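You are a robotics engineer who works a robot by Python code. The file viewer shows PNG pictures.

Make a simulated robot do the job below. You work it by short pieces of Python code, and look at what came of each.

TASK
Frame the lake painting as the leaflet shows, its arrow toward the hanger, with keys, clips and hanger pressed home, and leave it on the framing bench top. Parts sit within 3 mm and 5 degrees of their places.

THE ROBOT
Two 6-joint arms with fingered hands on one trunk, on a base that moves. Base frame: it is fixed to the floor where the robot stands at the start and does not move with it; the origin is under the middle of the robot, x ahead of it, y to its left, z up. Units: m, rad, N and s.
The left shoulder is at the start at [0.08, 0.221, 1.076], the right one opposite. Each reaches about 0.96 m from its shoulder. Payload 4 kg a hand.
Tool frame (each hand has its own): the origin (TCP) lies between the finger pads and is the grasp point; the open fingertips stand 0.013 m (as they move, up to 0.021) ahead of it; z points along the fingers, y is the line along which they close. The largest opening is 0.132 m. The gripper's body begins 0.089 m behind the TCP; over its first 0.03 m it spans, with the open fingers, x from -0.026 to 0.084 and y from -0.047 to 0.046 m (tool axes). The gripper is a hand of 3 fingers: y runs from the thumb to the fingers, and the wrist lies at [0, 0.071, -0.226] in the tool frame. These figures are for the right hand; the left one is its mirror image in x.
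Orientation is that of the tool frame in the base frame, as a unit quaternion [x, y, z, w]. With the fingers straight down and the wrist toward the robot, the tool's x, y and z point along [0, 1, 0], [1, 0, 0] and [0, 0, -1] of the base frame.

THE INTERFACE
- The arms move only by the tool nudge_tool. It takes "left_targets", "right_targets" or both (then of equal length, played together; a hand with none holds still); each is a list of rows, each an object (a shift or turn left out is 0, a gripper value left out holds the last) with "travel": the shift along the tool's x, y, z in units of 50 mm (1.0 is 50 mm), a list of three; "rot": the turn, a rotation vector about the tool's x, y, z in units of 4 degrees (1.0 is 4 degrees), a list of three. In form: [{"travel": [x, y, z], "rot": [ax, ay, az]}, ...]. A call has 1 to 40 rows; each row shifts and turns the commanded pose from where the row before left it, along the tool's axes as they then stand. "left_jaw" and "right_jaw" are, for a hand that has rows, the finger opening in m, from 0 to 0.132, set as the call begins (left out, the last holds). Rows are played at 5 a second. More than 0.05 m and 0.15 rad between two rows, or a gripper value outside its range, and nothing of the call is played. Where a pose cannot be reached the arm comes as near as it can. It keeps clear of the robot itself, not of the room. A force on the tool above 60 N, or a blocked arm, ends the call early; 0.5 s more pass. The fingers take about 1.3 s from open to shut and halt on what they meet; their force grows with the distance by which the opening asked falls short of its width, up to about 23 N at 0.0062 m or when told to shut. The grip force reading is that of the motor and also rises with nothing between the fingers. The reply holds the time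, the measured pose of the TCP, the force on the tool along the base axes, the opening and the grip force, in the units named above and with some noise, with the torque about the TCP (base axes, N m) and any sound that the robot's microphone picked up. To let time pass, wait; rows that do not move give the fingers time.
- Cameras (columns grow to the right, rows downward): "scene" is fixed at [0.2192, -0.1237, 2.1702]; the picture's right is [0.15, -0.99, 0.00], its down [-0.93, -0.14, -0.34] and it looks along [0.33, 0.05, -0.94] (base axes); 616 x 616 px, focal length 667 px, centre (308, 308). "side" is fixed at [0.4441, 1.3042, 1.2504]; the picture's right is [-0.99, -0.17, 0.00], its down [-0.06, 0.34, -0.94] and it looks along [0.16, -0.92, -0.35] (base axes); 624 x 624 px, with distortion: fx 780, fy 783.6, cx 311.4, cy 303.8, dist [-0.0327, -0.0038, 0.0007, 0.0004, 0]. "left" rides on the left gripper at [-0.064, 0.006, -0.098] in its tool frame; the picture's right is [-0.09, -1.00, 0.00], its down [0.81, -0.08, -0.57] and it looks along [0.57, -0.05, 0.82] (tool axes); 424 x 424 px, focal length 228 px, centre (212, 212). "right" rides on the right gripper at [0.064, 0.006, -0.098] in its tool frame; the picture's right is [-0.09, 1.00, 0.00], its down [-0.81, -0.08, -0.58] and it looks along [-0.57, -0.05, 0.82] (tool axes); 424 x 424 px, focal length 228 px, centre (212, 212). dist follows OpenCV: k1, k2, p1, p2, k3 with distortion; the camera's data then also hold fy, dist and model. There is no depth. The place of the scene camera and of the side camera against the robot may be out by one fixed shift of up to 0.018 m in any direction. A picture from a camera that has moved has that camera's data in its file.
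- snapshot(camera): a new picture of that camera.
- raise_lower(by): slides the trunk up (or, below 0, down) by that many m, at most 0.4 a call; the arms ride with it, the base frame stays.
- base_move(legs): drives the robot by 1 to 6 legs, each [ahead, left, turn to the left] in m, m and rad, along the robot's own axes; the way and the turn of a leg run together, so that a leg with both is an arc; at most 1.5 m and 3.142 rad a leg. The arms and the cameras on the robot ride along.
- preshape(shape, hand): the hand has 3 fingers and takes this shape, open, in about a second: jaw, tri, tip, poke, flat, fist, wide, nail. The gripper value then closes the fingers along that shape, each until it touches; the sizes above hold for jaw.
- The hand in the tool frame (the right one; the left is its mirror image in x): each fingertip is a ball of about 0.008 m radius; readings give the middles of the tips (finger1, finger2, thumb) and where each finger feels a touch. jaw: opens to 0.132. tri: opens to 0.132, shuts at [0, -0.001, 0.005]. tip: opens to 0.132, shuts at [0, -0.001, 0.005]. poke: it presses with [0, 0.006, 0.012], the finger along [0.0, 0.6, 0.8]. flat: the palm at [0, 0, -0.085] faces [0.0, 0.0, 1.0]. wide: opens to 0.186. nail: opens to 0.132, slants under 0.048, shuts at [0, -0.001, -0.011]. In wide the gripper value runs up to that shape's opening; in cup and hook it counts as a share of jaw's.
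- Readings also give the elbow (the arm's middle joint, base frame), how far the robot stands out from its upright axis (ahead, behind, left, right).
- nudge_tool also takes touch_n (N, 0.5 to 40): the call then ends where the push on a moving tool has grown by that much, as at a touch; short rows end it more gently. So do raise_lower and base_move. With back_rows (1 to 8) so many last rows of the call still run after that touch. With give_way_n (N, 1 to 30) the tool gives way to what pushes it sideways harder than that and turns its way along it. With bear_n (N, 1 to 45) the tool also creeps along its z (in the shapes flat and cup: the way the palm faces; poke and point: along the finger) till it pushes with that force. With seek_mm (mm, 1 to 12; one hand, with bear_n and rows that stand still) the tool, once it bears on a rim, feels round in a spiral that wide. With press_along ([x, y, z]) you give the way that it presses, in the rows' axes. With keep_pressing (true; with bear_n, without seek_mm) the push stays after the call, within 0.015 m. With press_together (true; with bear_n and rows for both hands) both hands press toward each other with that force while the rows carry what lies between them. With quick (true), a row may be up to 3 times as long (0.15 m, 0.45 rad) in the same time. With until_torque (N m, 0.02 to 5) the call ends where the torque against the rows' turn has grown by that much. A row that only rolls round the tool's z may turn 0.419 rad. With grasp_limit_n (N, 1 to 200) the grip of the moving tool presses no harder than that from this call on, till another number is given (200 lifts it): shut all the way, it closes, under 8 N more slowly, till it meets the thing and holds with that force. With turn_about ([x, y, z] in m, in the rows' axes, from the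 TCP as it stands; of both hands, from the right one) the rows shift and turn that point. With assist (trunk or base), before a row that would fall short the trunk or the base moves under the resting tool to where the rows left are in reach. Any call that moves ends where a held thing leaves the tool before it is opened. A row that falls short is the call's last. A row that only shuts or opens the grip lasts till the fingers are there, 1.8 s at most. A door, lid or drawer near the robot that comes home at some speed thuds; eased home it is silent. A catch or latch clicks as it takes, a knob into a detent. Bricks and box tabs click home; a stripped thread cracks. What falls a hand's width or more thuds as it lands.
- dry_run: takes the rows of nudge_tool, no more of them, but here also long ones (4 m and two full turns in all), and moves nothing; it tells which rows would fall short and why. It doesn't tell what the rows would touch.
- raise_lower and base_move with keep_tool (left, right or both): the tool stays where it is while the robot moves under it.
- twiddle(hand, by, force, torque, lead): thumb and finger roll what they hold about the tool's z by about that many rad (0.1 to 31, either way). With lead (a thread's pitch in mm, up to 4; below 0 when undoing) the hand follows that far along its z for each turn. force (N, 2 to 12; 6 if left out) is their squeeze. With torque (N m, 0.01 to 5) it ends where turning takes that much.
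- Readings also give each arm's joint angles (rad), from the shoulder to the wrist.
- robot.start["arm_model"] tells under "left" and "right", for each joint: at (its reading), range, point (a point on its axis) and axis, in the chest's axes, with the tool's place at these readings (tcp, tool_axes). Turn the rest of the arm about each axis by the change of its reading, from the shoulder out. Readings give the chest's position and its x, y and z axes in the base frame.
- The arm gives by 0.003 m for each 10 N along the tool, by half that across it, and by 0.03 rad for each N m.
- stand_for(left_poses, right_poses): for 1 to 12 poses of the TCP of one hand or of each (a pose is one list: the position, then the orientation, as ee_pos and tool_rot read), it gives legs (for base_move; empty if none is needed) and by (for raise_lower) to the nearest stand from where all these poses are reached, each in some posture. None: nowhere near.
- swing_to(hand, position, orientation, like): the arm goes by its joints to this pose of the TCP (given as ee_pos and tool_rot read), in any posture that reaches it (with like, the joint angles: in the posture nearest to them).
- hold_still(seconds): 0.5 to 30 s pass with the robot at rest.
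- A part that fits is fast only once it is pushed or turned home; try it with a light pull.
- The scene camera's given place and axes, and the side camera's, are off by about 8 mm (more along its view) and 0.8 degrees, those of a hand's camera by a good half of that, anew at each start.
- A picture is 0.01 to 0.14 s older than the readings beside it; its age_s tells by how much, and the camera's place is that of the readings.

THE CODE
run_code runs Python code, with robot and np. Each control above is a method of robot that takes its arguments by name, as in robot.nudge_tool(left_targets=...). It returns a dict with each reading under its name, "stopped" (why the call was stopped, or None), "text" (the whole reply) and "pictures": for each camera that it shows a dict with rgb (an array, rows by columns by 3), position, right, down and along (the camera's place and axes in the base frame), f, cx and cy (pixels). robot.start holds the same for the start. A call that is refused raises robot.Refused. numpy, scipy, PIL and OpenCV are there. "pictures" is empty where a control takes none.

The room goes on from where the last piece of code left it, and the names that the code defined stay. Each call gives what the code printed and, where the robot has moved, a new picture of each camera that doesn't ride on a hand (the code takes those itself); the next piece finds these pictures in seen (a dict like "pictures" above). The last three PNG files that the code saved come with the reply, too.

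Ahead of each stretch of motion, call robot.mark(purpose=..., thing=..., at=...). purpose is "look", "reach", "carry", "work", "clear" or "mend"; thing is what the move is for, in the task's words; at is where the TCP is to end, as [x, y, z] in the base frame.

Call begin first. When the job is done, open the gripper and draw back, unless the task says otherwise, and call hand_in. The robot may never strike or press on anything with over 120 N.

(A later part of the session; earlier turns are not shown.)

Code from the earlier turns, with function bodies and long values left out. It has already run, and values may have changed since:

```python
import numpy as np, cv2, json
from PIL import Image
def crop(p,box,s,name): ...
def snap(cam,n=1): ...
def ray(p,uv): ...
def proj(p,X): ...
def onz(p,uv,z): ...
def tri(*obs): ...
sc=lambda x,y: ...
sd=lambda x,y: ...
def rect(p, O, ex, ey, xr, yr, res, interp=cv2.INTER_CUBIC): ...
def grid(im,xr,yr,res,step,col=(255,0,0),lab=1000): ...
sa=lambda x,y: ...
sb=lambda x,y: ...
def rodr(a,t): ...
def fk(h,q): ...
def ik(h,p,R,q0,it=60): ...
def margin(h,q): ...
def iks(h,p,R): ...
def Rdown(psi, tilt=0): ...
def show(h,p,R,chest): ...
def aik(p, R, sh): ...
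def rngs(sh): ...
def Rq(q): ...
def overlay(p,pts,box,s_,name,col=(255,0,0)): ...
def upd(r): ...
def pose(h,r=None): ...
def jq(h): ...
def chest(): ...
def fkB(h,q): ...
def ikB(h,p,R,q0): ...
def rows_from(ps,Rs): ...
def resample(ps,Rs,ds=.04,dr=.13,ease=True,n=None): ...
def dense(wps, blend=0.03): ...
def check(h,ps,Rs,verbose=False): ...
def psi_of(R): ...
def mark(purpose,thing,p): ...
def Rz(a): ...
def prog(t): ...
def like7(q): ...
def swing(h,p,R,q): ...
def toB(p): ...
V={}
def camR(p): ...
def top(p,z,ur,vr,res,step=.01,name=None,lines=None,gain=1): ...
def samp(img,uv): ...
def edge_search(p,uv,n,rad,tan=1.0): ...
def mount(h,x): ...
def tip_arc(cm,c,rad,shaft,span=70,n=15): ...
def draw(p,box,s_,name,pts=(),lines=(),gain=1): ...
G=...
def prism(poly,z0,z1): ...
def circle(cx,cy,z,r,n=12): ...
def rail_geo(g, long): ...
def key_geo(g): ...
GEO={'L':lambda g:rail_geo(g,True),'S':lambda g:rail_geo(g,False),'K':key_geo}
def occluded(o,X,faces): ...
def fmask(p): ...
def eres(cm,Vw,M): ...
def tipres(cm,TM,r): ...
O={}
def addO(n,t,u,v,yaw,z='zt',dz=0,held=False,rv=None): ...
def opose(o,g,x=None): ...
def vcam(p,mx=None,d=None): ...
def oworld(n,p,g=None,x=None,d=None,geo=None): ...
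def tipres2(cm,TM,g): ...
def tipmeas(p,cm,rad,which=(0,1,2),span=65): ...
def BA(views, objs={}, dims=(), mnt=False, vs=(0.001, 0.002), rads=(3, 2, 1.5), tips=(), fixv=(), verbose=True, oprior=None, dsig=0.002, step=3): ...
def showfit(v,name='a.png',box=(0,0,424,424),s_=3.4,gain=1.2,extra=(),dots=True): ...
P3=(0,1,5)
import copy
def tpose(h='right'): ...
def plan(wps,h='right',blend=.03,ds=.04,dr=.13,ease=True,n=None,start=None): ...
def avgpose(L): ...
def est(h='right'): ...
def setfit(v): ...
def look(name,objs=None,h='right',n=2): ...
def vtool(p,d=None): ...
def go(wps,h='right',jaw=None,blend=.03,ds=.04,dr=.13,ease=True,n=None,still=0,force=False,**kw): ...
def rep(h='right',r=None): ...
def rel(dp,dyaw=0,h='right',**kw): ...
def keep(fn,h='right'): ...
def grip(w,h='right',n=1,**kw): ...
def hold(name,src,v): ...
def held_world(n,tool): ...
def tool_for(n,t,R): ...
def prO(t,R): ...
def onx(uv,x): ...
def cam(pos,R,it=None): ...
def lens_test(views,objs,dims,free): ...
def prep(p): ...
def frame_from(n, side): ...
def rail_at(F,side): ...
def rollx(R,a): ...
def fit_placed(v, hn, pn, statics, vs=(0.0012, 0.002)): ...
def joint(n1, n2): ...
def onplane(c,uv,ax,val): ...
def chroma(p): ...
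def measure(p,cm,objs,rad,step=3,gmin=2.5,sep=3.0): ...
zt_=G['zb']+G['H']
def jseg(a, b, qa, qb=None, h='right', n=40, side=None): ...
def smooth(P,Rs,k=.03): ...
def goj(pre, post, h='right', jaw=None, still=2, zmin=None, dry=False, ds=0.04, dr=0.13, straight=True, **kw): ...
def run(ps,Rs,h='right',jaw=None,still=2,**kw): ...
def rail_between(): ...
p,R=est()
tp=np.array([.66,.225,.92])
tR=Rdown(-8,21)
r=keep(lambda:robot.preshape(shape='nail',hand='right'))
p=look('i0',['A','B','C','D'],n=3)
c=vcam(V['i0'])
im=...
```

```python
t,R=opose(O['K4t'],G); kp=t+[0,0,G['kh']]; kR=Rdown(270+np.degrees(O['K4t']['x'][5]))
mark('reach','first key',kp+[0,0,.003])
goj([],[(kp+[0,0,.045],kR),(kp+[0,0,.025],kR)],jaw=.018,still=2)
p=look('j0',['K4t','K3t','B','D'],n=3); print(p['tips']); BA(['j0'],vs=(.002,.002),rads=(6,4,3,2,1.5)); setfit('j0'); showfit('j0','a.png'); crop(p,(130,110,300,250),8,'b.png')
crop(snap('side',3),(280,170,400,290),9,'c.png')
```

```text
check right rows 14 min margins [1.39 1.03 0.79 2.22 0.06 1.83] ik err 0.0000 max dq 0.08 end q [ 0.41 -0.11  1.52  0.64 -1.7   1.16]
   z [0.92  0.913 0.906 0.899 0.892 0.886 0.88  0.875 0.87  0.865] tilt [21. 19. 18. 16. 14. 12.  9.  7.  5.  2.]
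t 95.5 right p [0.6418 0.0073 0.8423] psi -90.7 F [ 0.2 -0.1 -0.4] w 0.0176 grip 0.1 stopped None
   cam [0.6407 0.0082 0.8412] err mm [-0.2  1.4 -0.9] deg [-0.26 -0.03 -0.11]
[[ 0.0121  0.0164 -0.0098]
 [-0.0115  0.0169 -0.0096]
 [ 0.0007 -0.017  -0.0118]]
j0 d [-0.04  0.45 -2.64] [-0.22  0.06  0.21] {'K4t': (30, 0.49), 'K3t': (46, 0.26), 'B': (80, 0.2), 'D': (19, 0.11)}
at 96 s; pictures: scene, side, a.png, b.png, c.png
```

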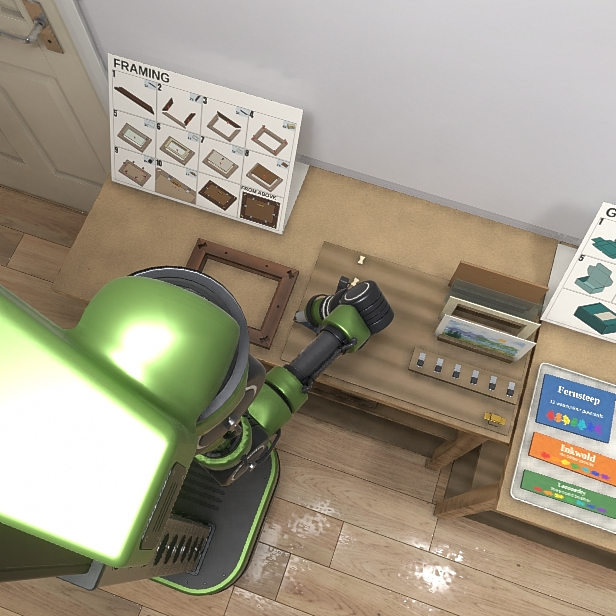

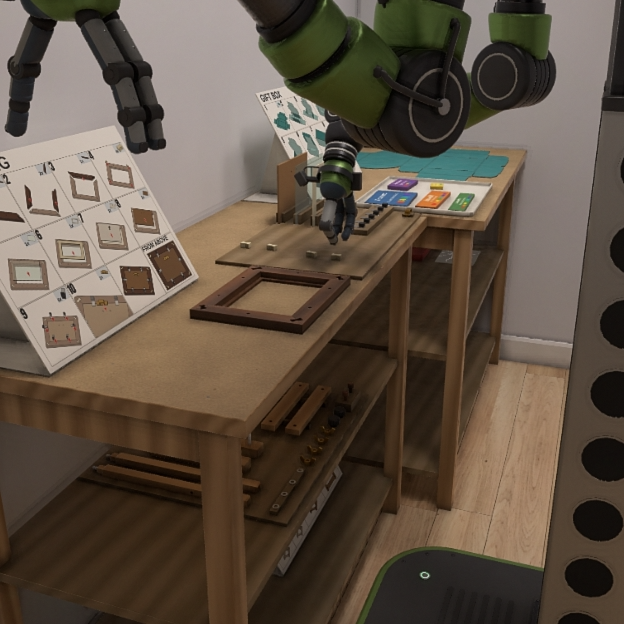

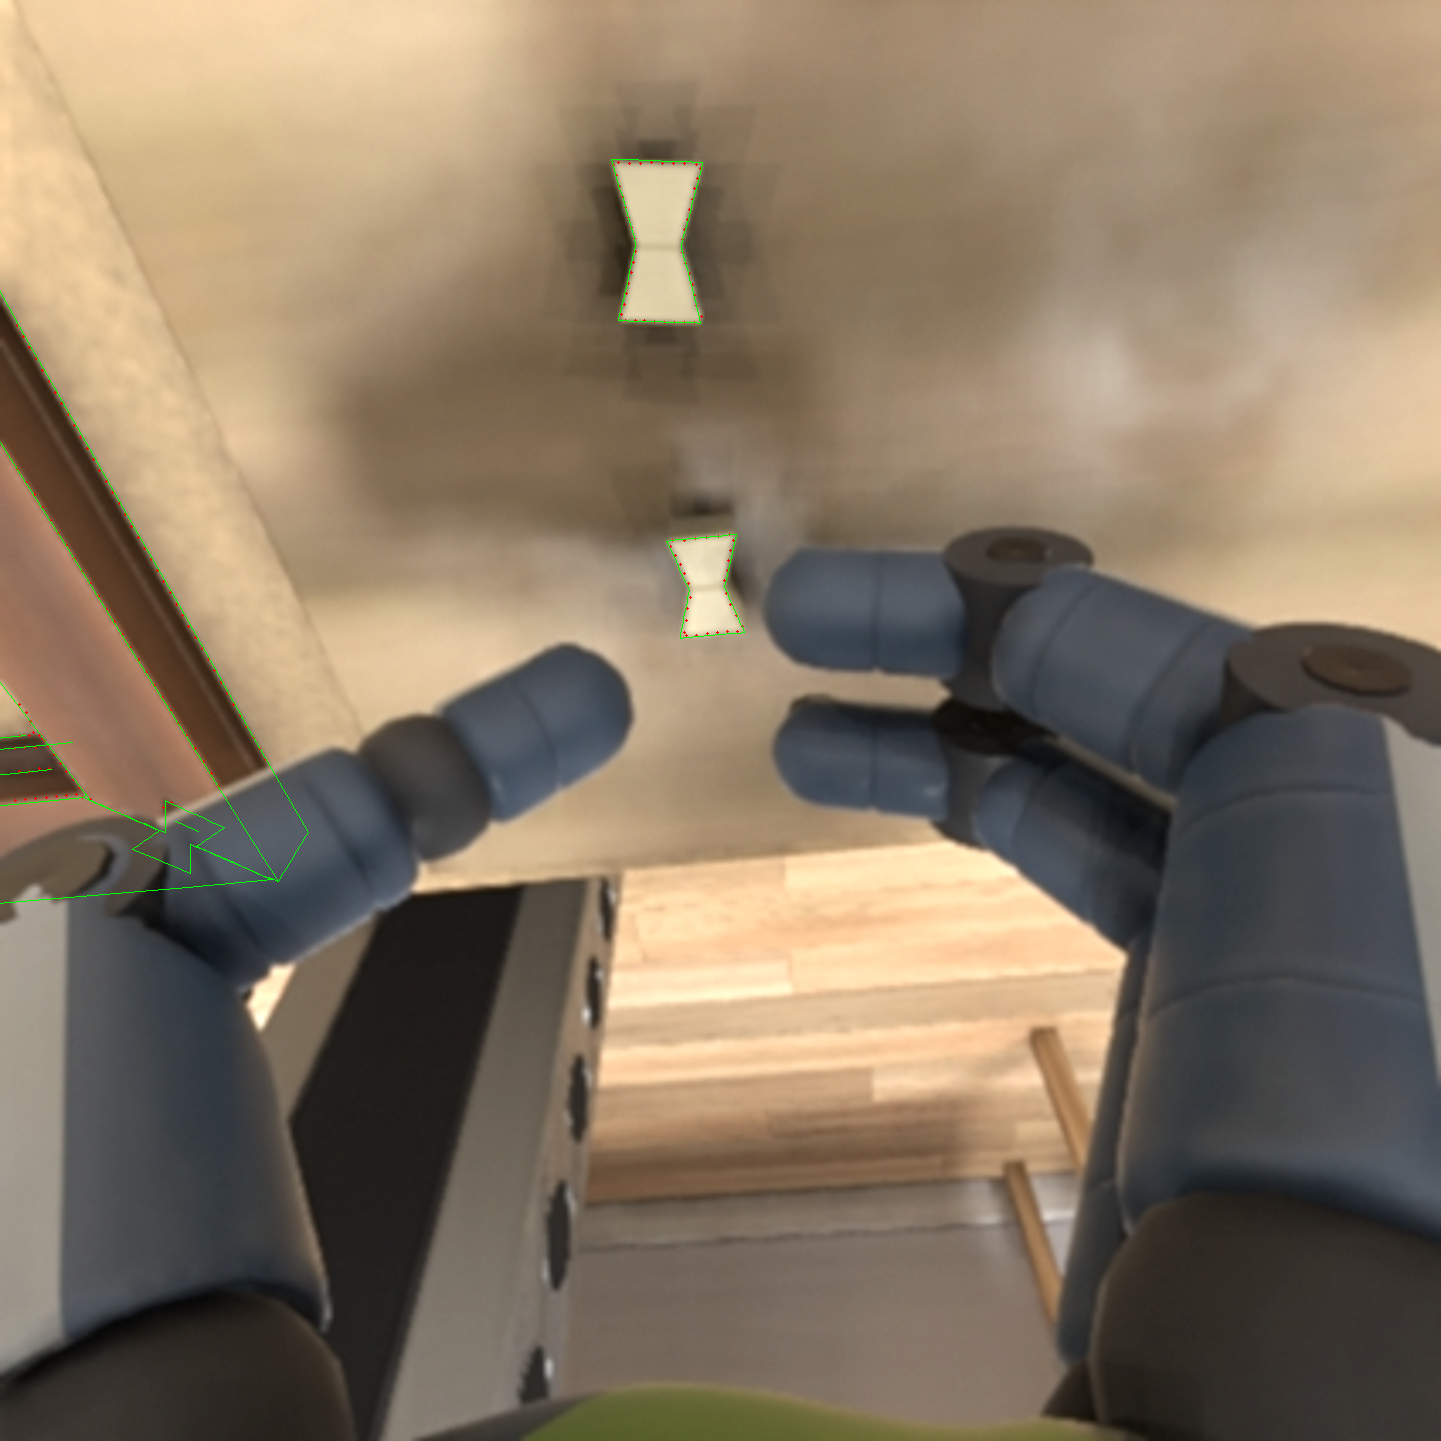

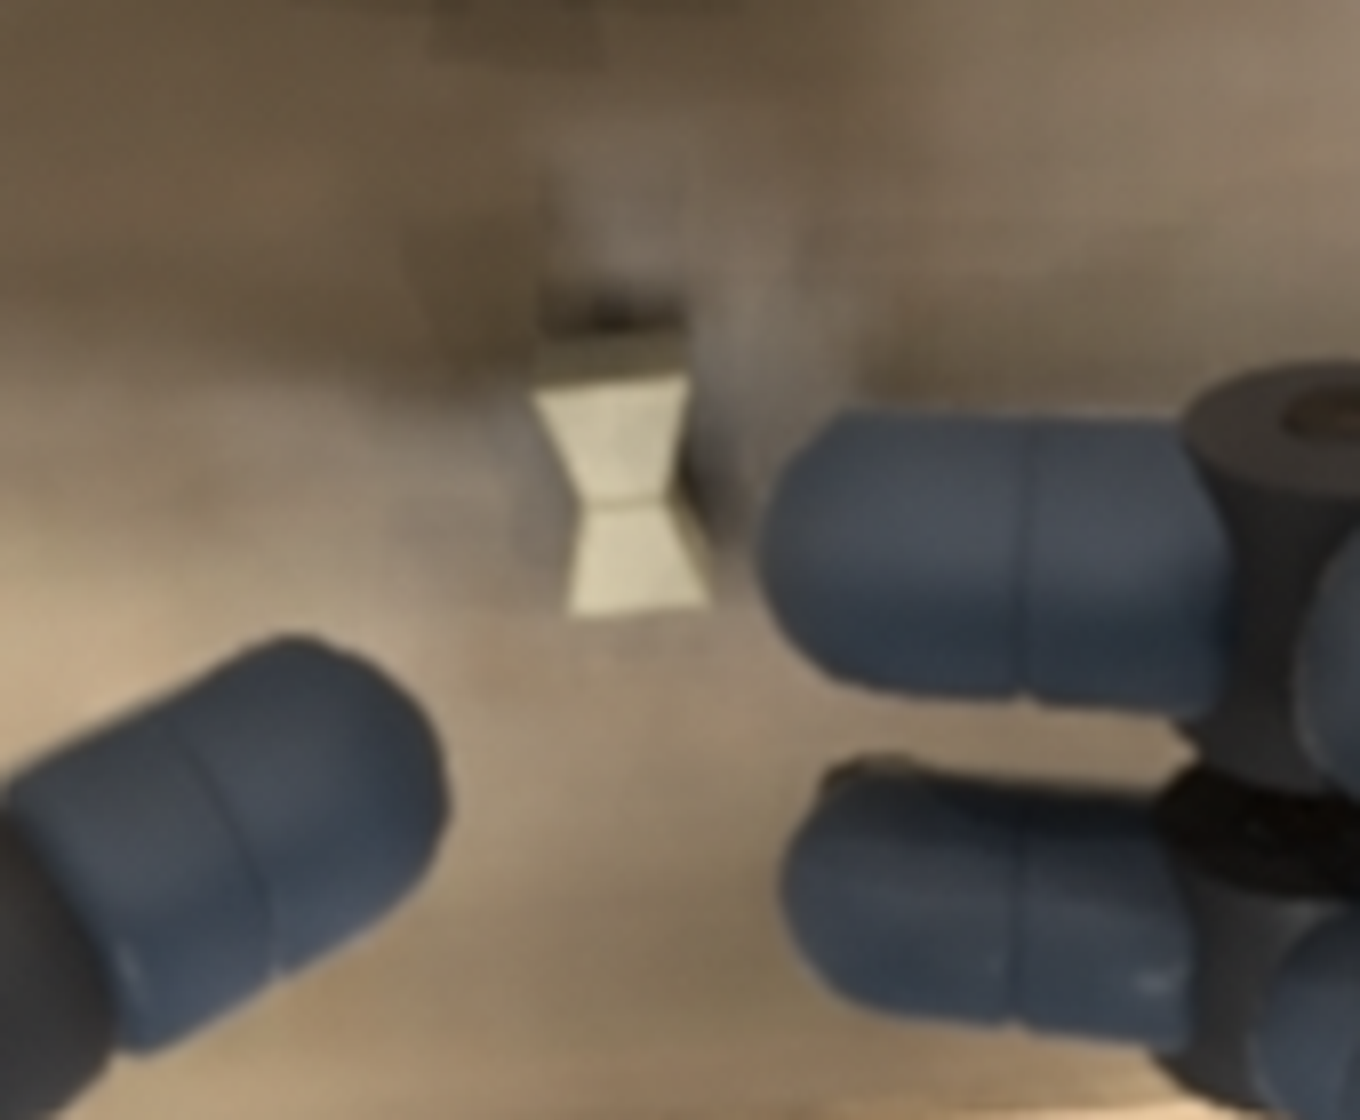

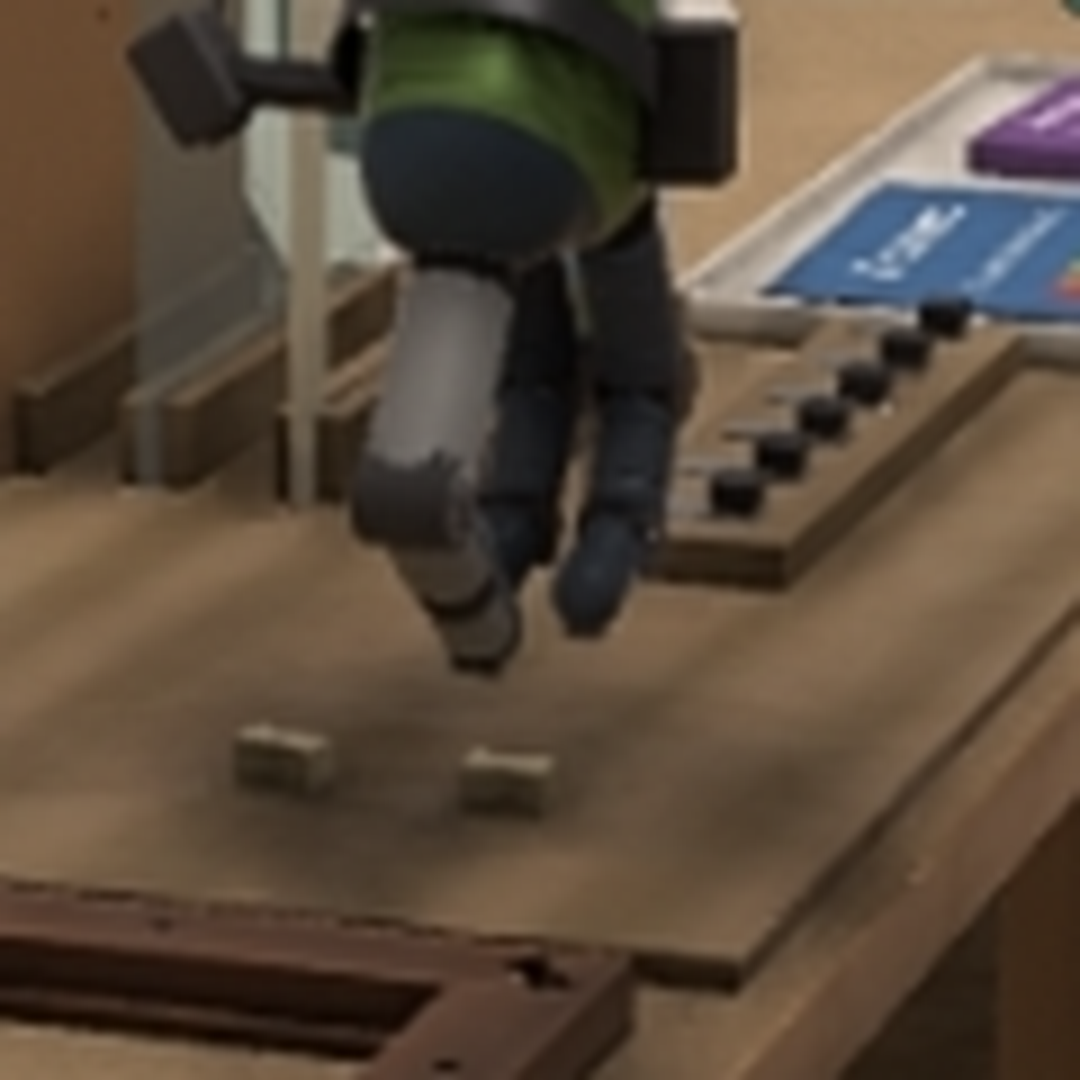

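```python
V['i0']['objs']=['A','B','C','D','K1t','K2t','K3t','K4t']; V['j0']['d'][2]=-.001
BA(['a1','a2','c0','i0','j0'],{n:P3 for n in ('K1t','K2t','K3t','K4t','A','B','D')},dims=('kl','ka','kb','kh','zb'),vs=(.0008,.0015),rads=(3,2,1.5),oprior={n:[.001,.001,1,1,1,.002] for n in 'ABCD'}); setfit('j0')
print(est()[0],pose('right')[0],tpose()[0])
c=vcam(V['j0']); z=G['zt']+G['kh']
im=np.hstack([top(c,z,(.675,.707),(-.004,.018),.00004,.002),top(c,z,(.627,.659),(-.004,.018),.00004,.002,gain=1.5)]); Image.fromarray(im).save('a.png')
```

```text
{'kl': '9.07+-0.04', 'ka': '2.92+-0.07', 'kb': '5.64+-0.07', 'kh': '11.22+-0.21', 'zb': '799.53+-0.30'}
K1t [835.93  -8.5    0.  ] [ 0.    0.   -2.53] +- [ 0.36  0.22 27.77]
K2t [780.47 -11.75   0.  ] [  0.     0.   -12.17] +- [ 0.39  0.31 41.87]
K3t [691.19   7.06   0.  ] [ 0.    0.   -7.34] +- [0.11 0.15 5.44]
K4t [640.76   6.32   0.  ] [ 0.    0.   -0.32] +- [ 0.13  0.19 11.25]
A [766.75 230.5    0.  ] [ 0.    0.   89.97] +- [0.3  0.26 1.31]
B [672.88 112.72   0.  ] [0.   0.   0.06] +- [0.34 0.2  1.42]
D [579.93 232.3    0.  ] [  0.     0.   -89.96] +- [0.27 0.23 1.21]
a1 d [-0.57  0.07 -0.17] [0.01 0.04 0.01] {'L2t': (278, 0.2), 'L1t': (33, 0.19), 'S1t': (145, 0.07), 'S2t': (88, 0.08), 'K4t': (18, 0.24), 'K3t': (2, 0.3), 'K2t': (12, 0.25)}
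a2 d [1.09 0.57 0.35] [ 0.02 -0.03 -0.04] {'L2t': (257, 0.21), 'L1t': (69, 0.1), 'S1t': (105, 0.06), 'K4t': (22, 0.1), 'K3t': (3, 0.93)}
c0 d [-0.37  0.11 -0.18] [ 0.   -0.08  0.  ] {'L1t': (133, 0.13), 'S2t': (237, 0.07), 'K3t': (41, 0.1), 'K1t': (16, 0.11), 'S1t': (283, 0.21)}
i0 d [ 0.55 -0.25 -0.44] [0.05 0.01 0.1 ] {'A': (203, 0.1), 'B': (162, 0.15), 'C': (10, 0.18), 'D': (112, 0.2), 'K1t': (6, 0.22), 'K2t': (6, 0.17), 'K3t': (8, 0.19), 'K4t': (10, 0.18)}
j0 d [ 0.02  0.15 -0.98] [-0.1  -0.01  0.04] {'K4t': (30, 0.2), 'K3t': (45, 0.09), 'B': (82, 0.14), 'D': (19, 0.14)}
[0.641  0.0074 0.8409] [0.6418 0.0073 0.8423] [0.6407 0.0082 0.8412]
Traceback (most recent call last):
  File "code67", line 6, in <module>
    im=np.hstack([top(c,z,(.675,.707),(-.004,.018),.00004,.002),top(c,z,(.627,.659),(-.004,.018),.00004,.002,gain=1.5)]); Image.fromarray(im).save('a.png')
ValueError: all the input array dimensions except for the concatenation axis must match exactly, but along dimension 0, the array at index 0 has size 800 and the array at index 1 has size 801
at 96 s; pictures: none, as the robot has not moved
```

```python
G['kh']=.0111
def key_tool(n,psi0,h=.0015,tilt=4):
    t,R=opose(O[n],G); kR=Rdown(psi0+np.degrees(O[n]['x'][5]),tilt)
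    return t+[0,0,G['kh']+h]-kR@np.array([0,-.0003,-.0108]),kR
gp,gR=key_tool('K4t',270)
r=go([(gp+[0,0,.012],gR),(gp,gR)],blend=.006,ds=.007,touch_n=3,still=1)
p=look('j1',['K4t','K3t','B'],n=3); BA(['j1'],vs=(.001,.002),rads=(4,3,2,1.5)); setfit('j1'); tp,tR=est(); print((tp-gp)*1000, (tp+p['tips']@tR.T-opose(O['K4t'],G)[0]-[0,0,G['kh']])*1000)
showfit('j1','a.png',(130,20,300,260),6);
```

```text
check right rows 7 min margins [1.46 1.04 1.04 2.23 0.31 1.84] ik err 0.0000 max dq 0.02 end q [ 0.37 -0.1   1.42  0.58 -1.58  1.13]
t 97.5 right p [0.6415 0.0047 0.8092] psi -90.4 F [-0.6 -0.6  0.3] w 0.0176 grip 0.0 stopped None
   cam [0.6413 0.0051 0.8083] err mm [ 0.5 -0.2 -0.2] deg [ 0.41 -0.06 -0.03]
j1 d [-0.19 -0.16 -0.49] [ 0.1  -0.    0.09] {'K4t': (37, 0.24), 'K3t': (62, 0.13), 'B': (9, 0.13)}
[ 0.0672 -0.2945 -0.4572] [[ 12.0937 -17.1263   1.1367]
 [-11.5083 -17.5378   0.9684]
 [  0.8361  16.3813   0.9594]]
at 98 s; pictures: scene, side, a.png
```

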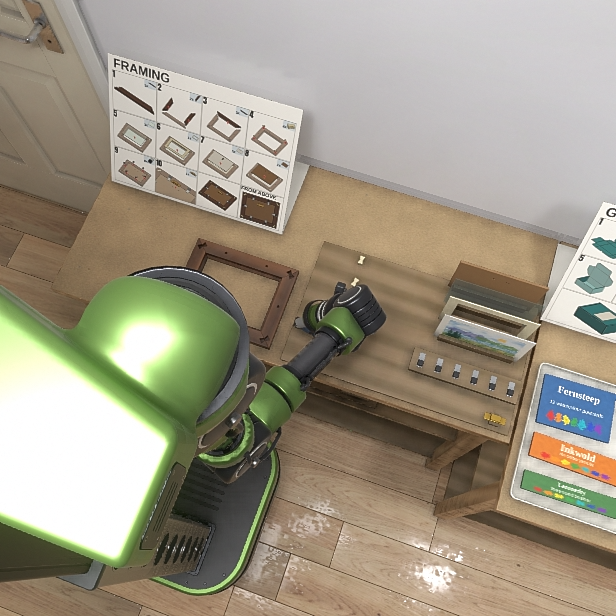

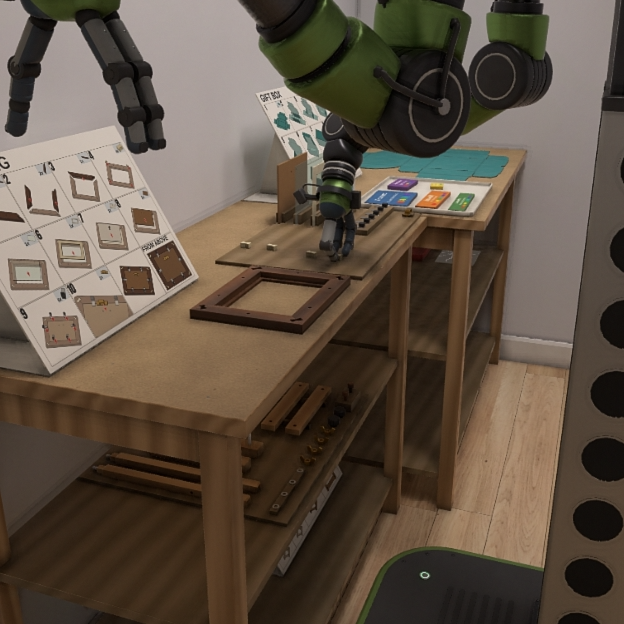

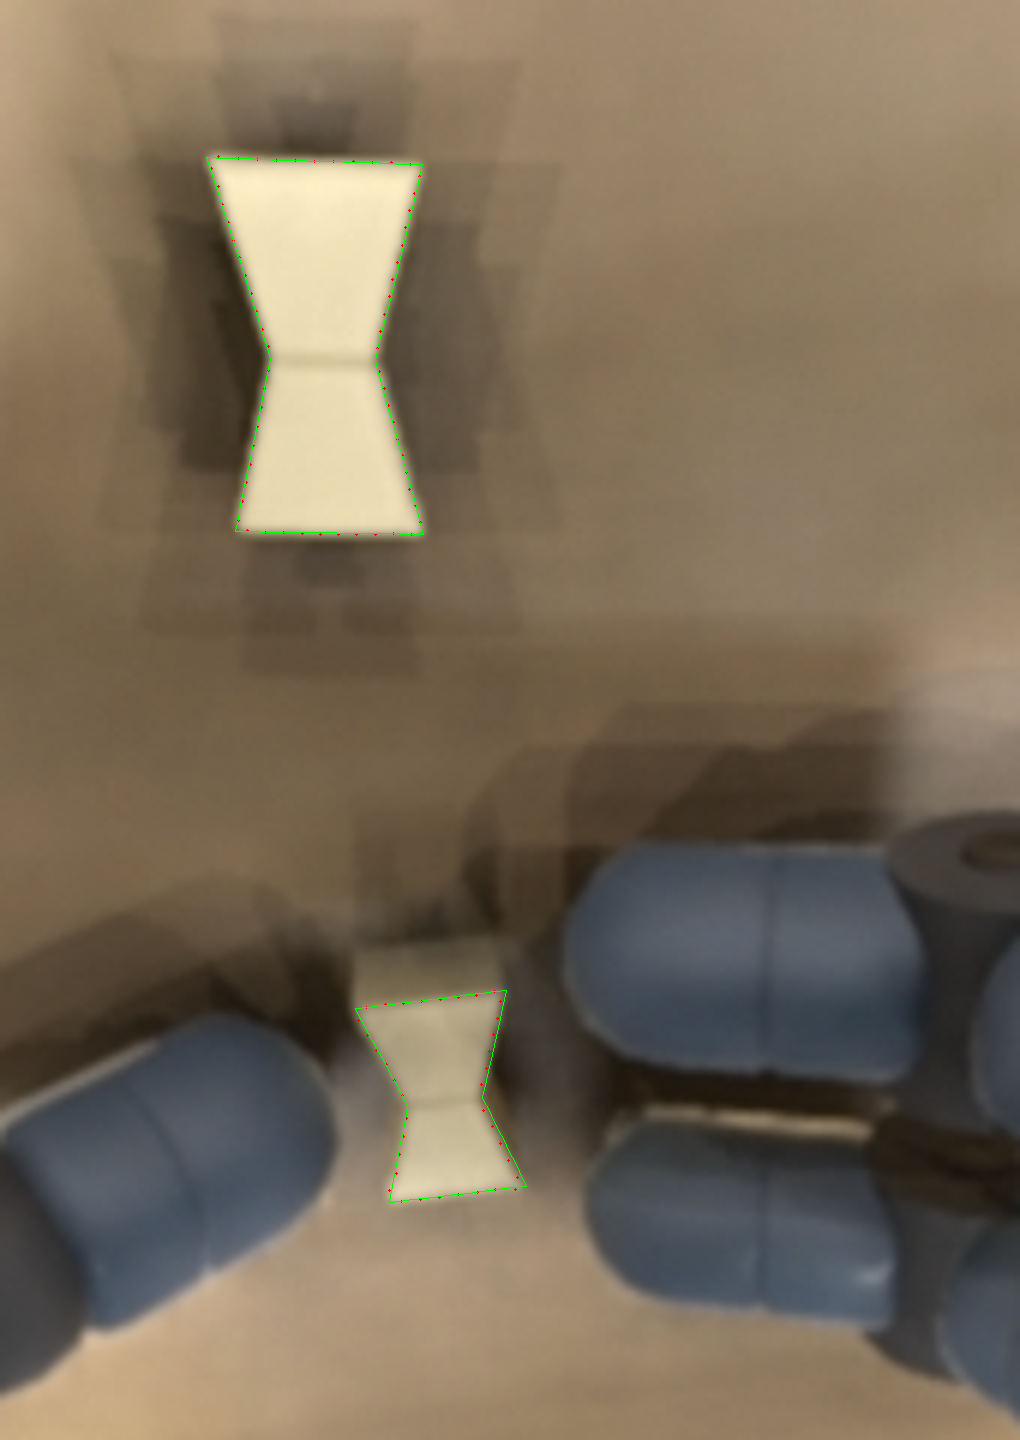

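```python
def key_geo(g):
    l,a,b,h=g['kl'],g['ka'],g['kb'],g['kh']
    poly=[(l,-b),(l,b),(0,a),(-l,b),(-l,-b),(0,-a)]
    Vv=prism(poly,0,h);E=[(i,(i+1)%6) for i in range(6)]
    F=[list(range(6))]+[[i,(i+1)%6,6+(i+1)%6,6+i] for i in range(6)]
    return np.array(Vv,float),E,F
grip(0,n=5,grasp_limit_n=4)
O['K4g']=copy.deepcopy(O['K4t'])
p=look('j2',['K4g','K3t','B'],n=3); BA(['j2'],{'K4g':range(6)},vs=(.0005,.002),rads=(4,3,2,1.5),oprior={'K4g':[.002,.002,.0004,.05,.05,.2]}); setfit('j2'); tp,tR=est(); print((tp+p['tips']@tR.T-opose(O['K4g'],G)[0]-[0,0,G['kh']])*1000)
showfit('j2','a.png',(160,140,270,250),11); draw(p,(160,140,270,250),11,'b.png',gain=1.6);
```

```text
t 99.3 right p [0.6414 0.0047 0.8092] psi -90.4 F [0.  0.  0.1] w 0.0045 grip 3.5 stopped None
    {'right_touch': [[0.0083, 0.004, -0.0098], [-0.0085, 0.0051, -0.0104], [0.0007, -0.003, -0.0114]]}
   tips [[0.0122, 0.0102, -0.0094], [-0.0121, 0.0106, -0.0113], [0.0005, -0.0099, -0.0122]]
K4g [639.99   6.92   0.04] [0.19 0.58 3.01] +- [ 0.43  0.54  0.39 46.97 21.12 46.07]
j2 d [-0.33 -0.02 -0.14] [-0.04 -0.02  0.02] {'K4g': (13, 0.22), 'K3t': (62, 0.12), 'B': (11, 0.11)}
[[ 12.8472 -11.6307   0.3529]
 [-11.4544 -11.7894   2.2682]
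 [  1.2449   8.6647   1.845 ]]
at 99 s; pictures: scene, side, a.png, b.png
```

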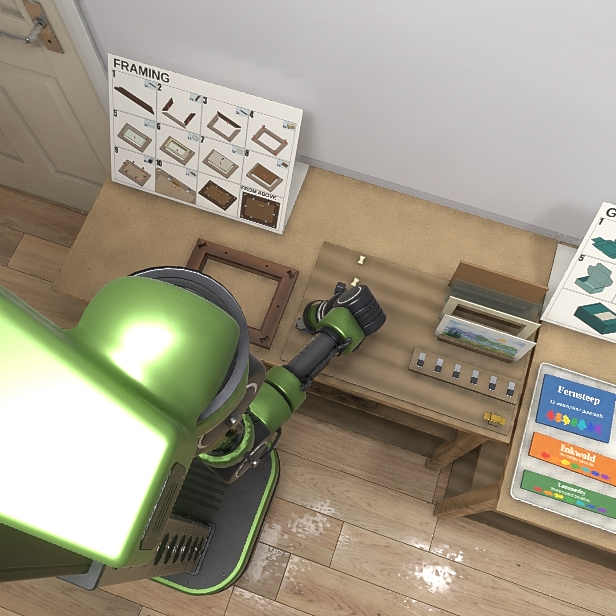

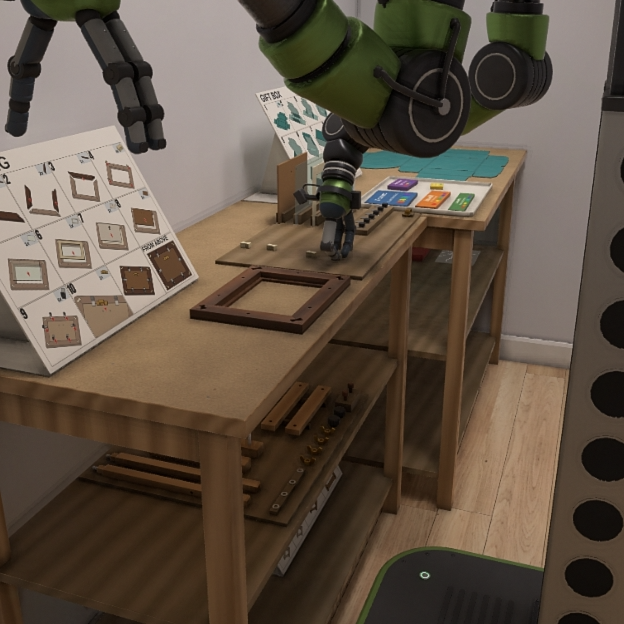

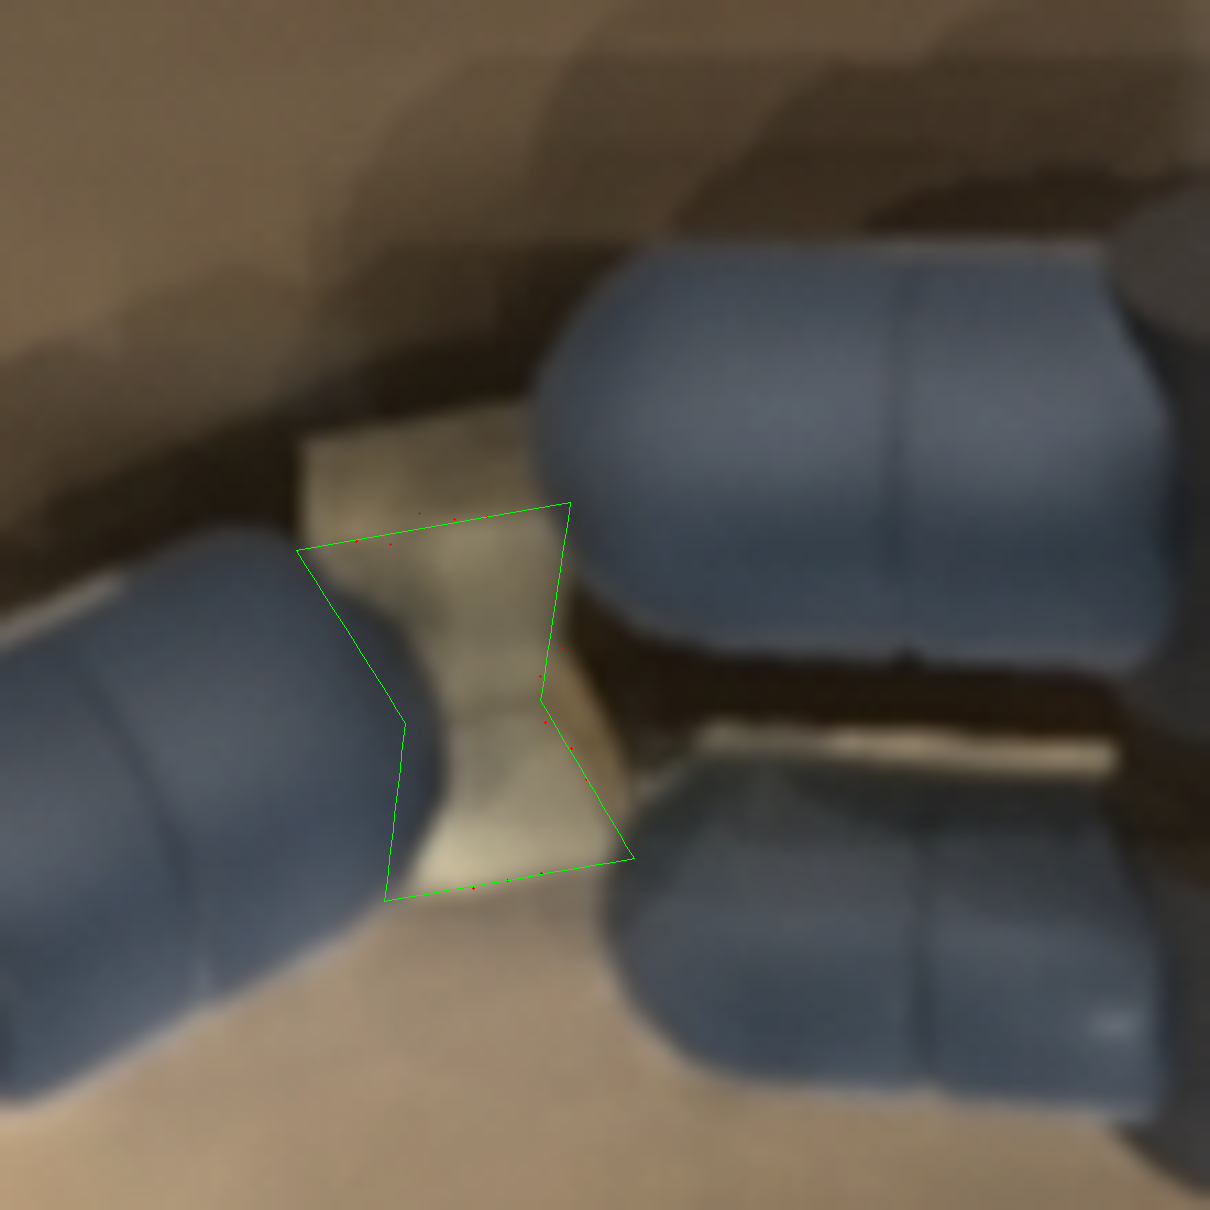

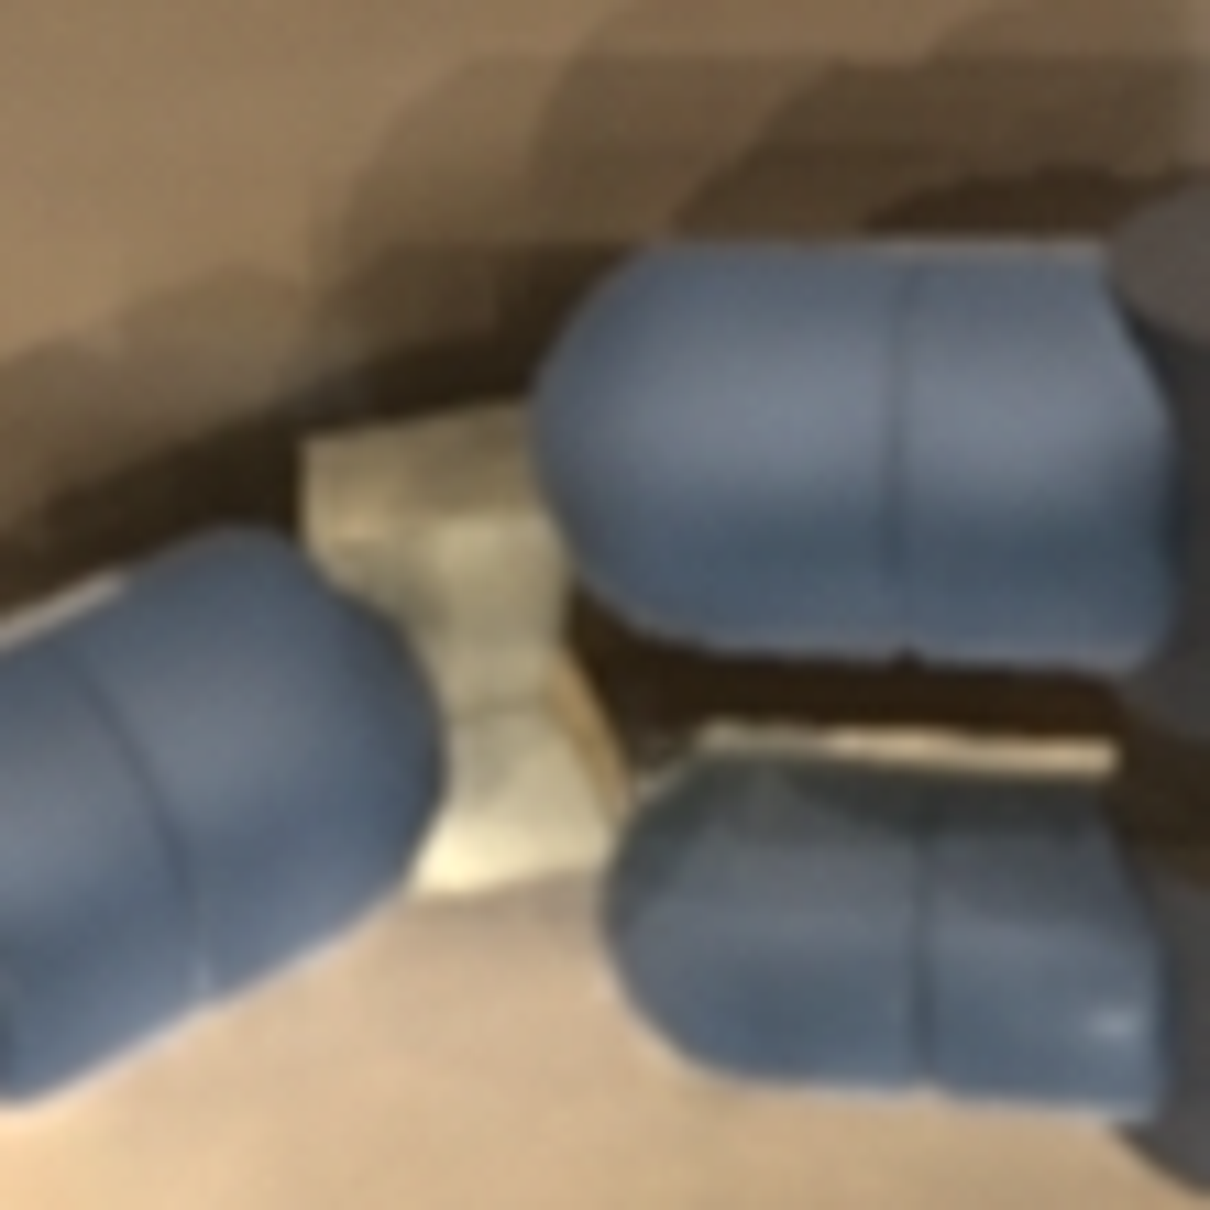

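```python
def key_geo2(g):
    Vv,E,F=key_geo(g); return Vv,E+[(6+i,6+(i+1)%6) for i in range(6)]+[(i,6+i) for i in (0,1,3,4)],F
GEO['K2']=key_geo2
O['K4g']['t']='K2'
BA(['j2'],{'K4g':range(6)},vs=(.0005,.002),rads=(2,1.5),oprior={'K4g':[.002,.002,.0003,.05,.05,.2]},step=2); setfit('j2'); hold('Kh','K4g','j2')
def socket(a,b,near):
    c,m=joint(a,b); m=m/np.linalg.norm(m); x=np.cross(m,[0,0,1]); 
    if x@near<0: x=-x
    return c,np.stack([x,np.cross([0,0,1],x),[0,0,1]],1)
for a,b in ('BD',): joint(a,b)
c,Rs_=socket('A','B',np.array([1,1,0]))
tp,tR=tool_for('Kh',c+[0,0,.005],Rs_); print(c,psi_of(tR))
p,R=est(); mark('carry','first key',tp-[0,0,.008])
go([(p+[0,0,.025],R),(tp+[0,0,.012],tR),(tp,tR)],blend=.015,still=3)
p=look('k0',['Kh','A','B','D'],n=3)
BA(['k0'],{'Kh':range(6)},vs=(.002,.003),rads=(5,4,3,2,1.5),oprior={'Kh':[.001,.001,.0005,.05,.05,.1]},step=2); setfit('k0'); print(prO(*held_world('Kh',est())),prO(c,Rs_))
showfit('k0','a.png'); draw(p,(160,130,270,250),10,'b.png',gain=1.5); showfit('k0','c.png',(160,130,270,250),10);
```

```text
K4g [639.1    6.86  -0.1 ] [0.48 3.52 2.71] +- [ 0.22  0.15  0.29 15.3  13.8  13.05]
j2 d [-0.32 -0.03 -0.07] [-0.07 -0.02  0.03] {'K4g': (36, 0.18), 'K3t': (93, 0.12), 'B': (13, 0.13)}
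B D gap -0.51 shear 1.20 angle -0.02 d [1.21 0.49 0.  ]
A B gap -1.22 shear 0.89 angle 0.10 d [0.23 1.49 0.  ]
[0.7519 0.127  0.8155] -48.21540273557677
check right rows 8 min margins [1.49 1.04 1.04 2.28 0.28 1.84] ik err 0.0000 max dq 0.08 end q [-0.02  0.23  1.08  0.5  -1.7   0.8 ]
t 101.6 right p [0.755  0.1264 0.8229] psi -48.5 F [-0.  -0.1 -0.3] w 0.0045 grip 3.9 stopped None
    {'right_touch': [[0.0089, 0.0041, -0.0104], [-0.0086, 0.0044, -0.0104], [0.0012, -0.0033, -0.0113]]}
   cam [0.7539 0.1259 0.8228] err mm [-0.4 -0.7  0.5] deg [-0.05 -0.21 -0.12]
Kh [-1.81 -1.95  1.72] [-1.09 -2.98 -0.36] +- [ 0.25  0.14  0.4  17.54 10.57 13.89]
k0 d [-0.53 -0.45  0.44] [ 0.31 -0.15  0.02] {'Kh': (39, 0.14), 'A': (116, 0.29), 'B': (113, 0.32), 'D': (5, 0.44)}
[751.3  126.1  820.97] yaw 45.02 tilt [-2.53  1.29] [751.92 126.96 815.55] yaw 45.02 tilt [-0.  0.]
at 102 s; pictures: scene, side, a.png, b.png, c.png
```

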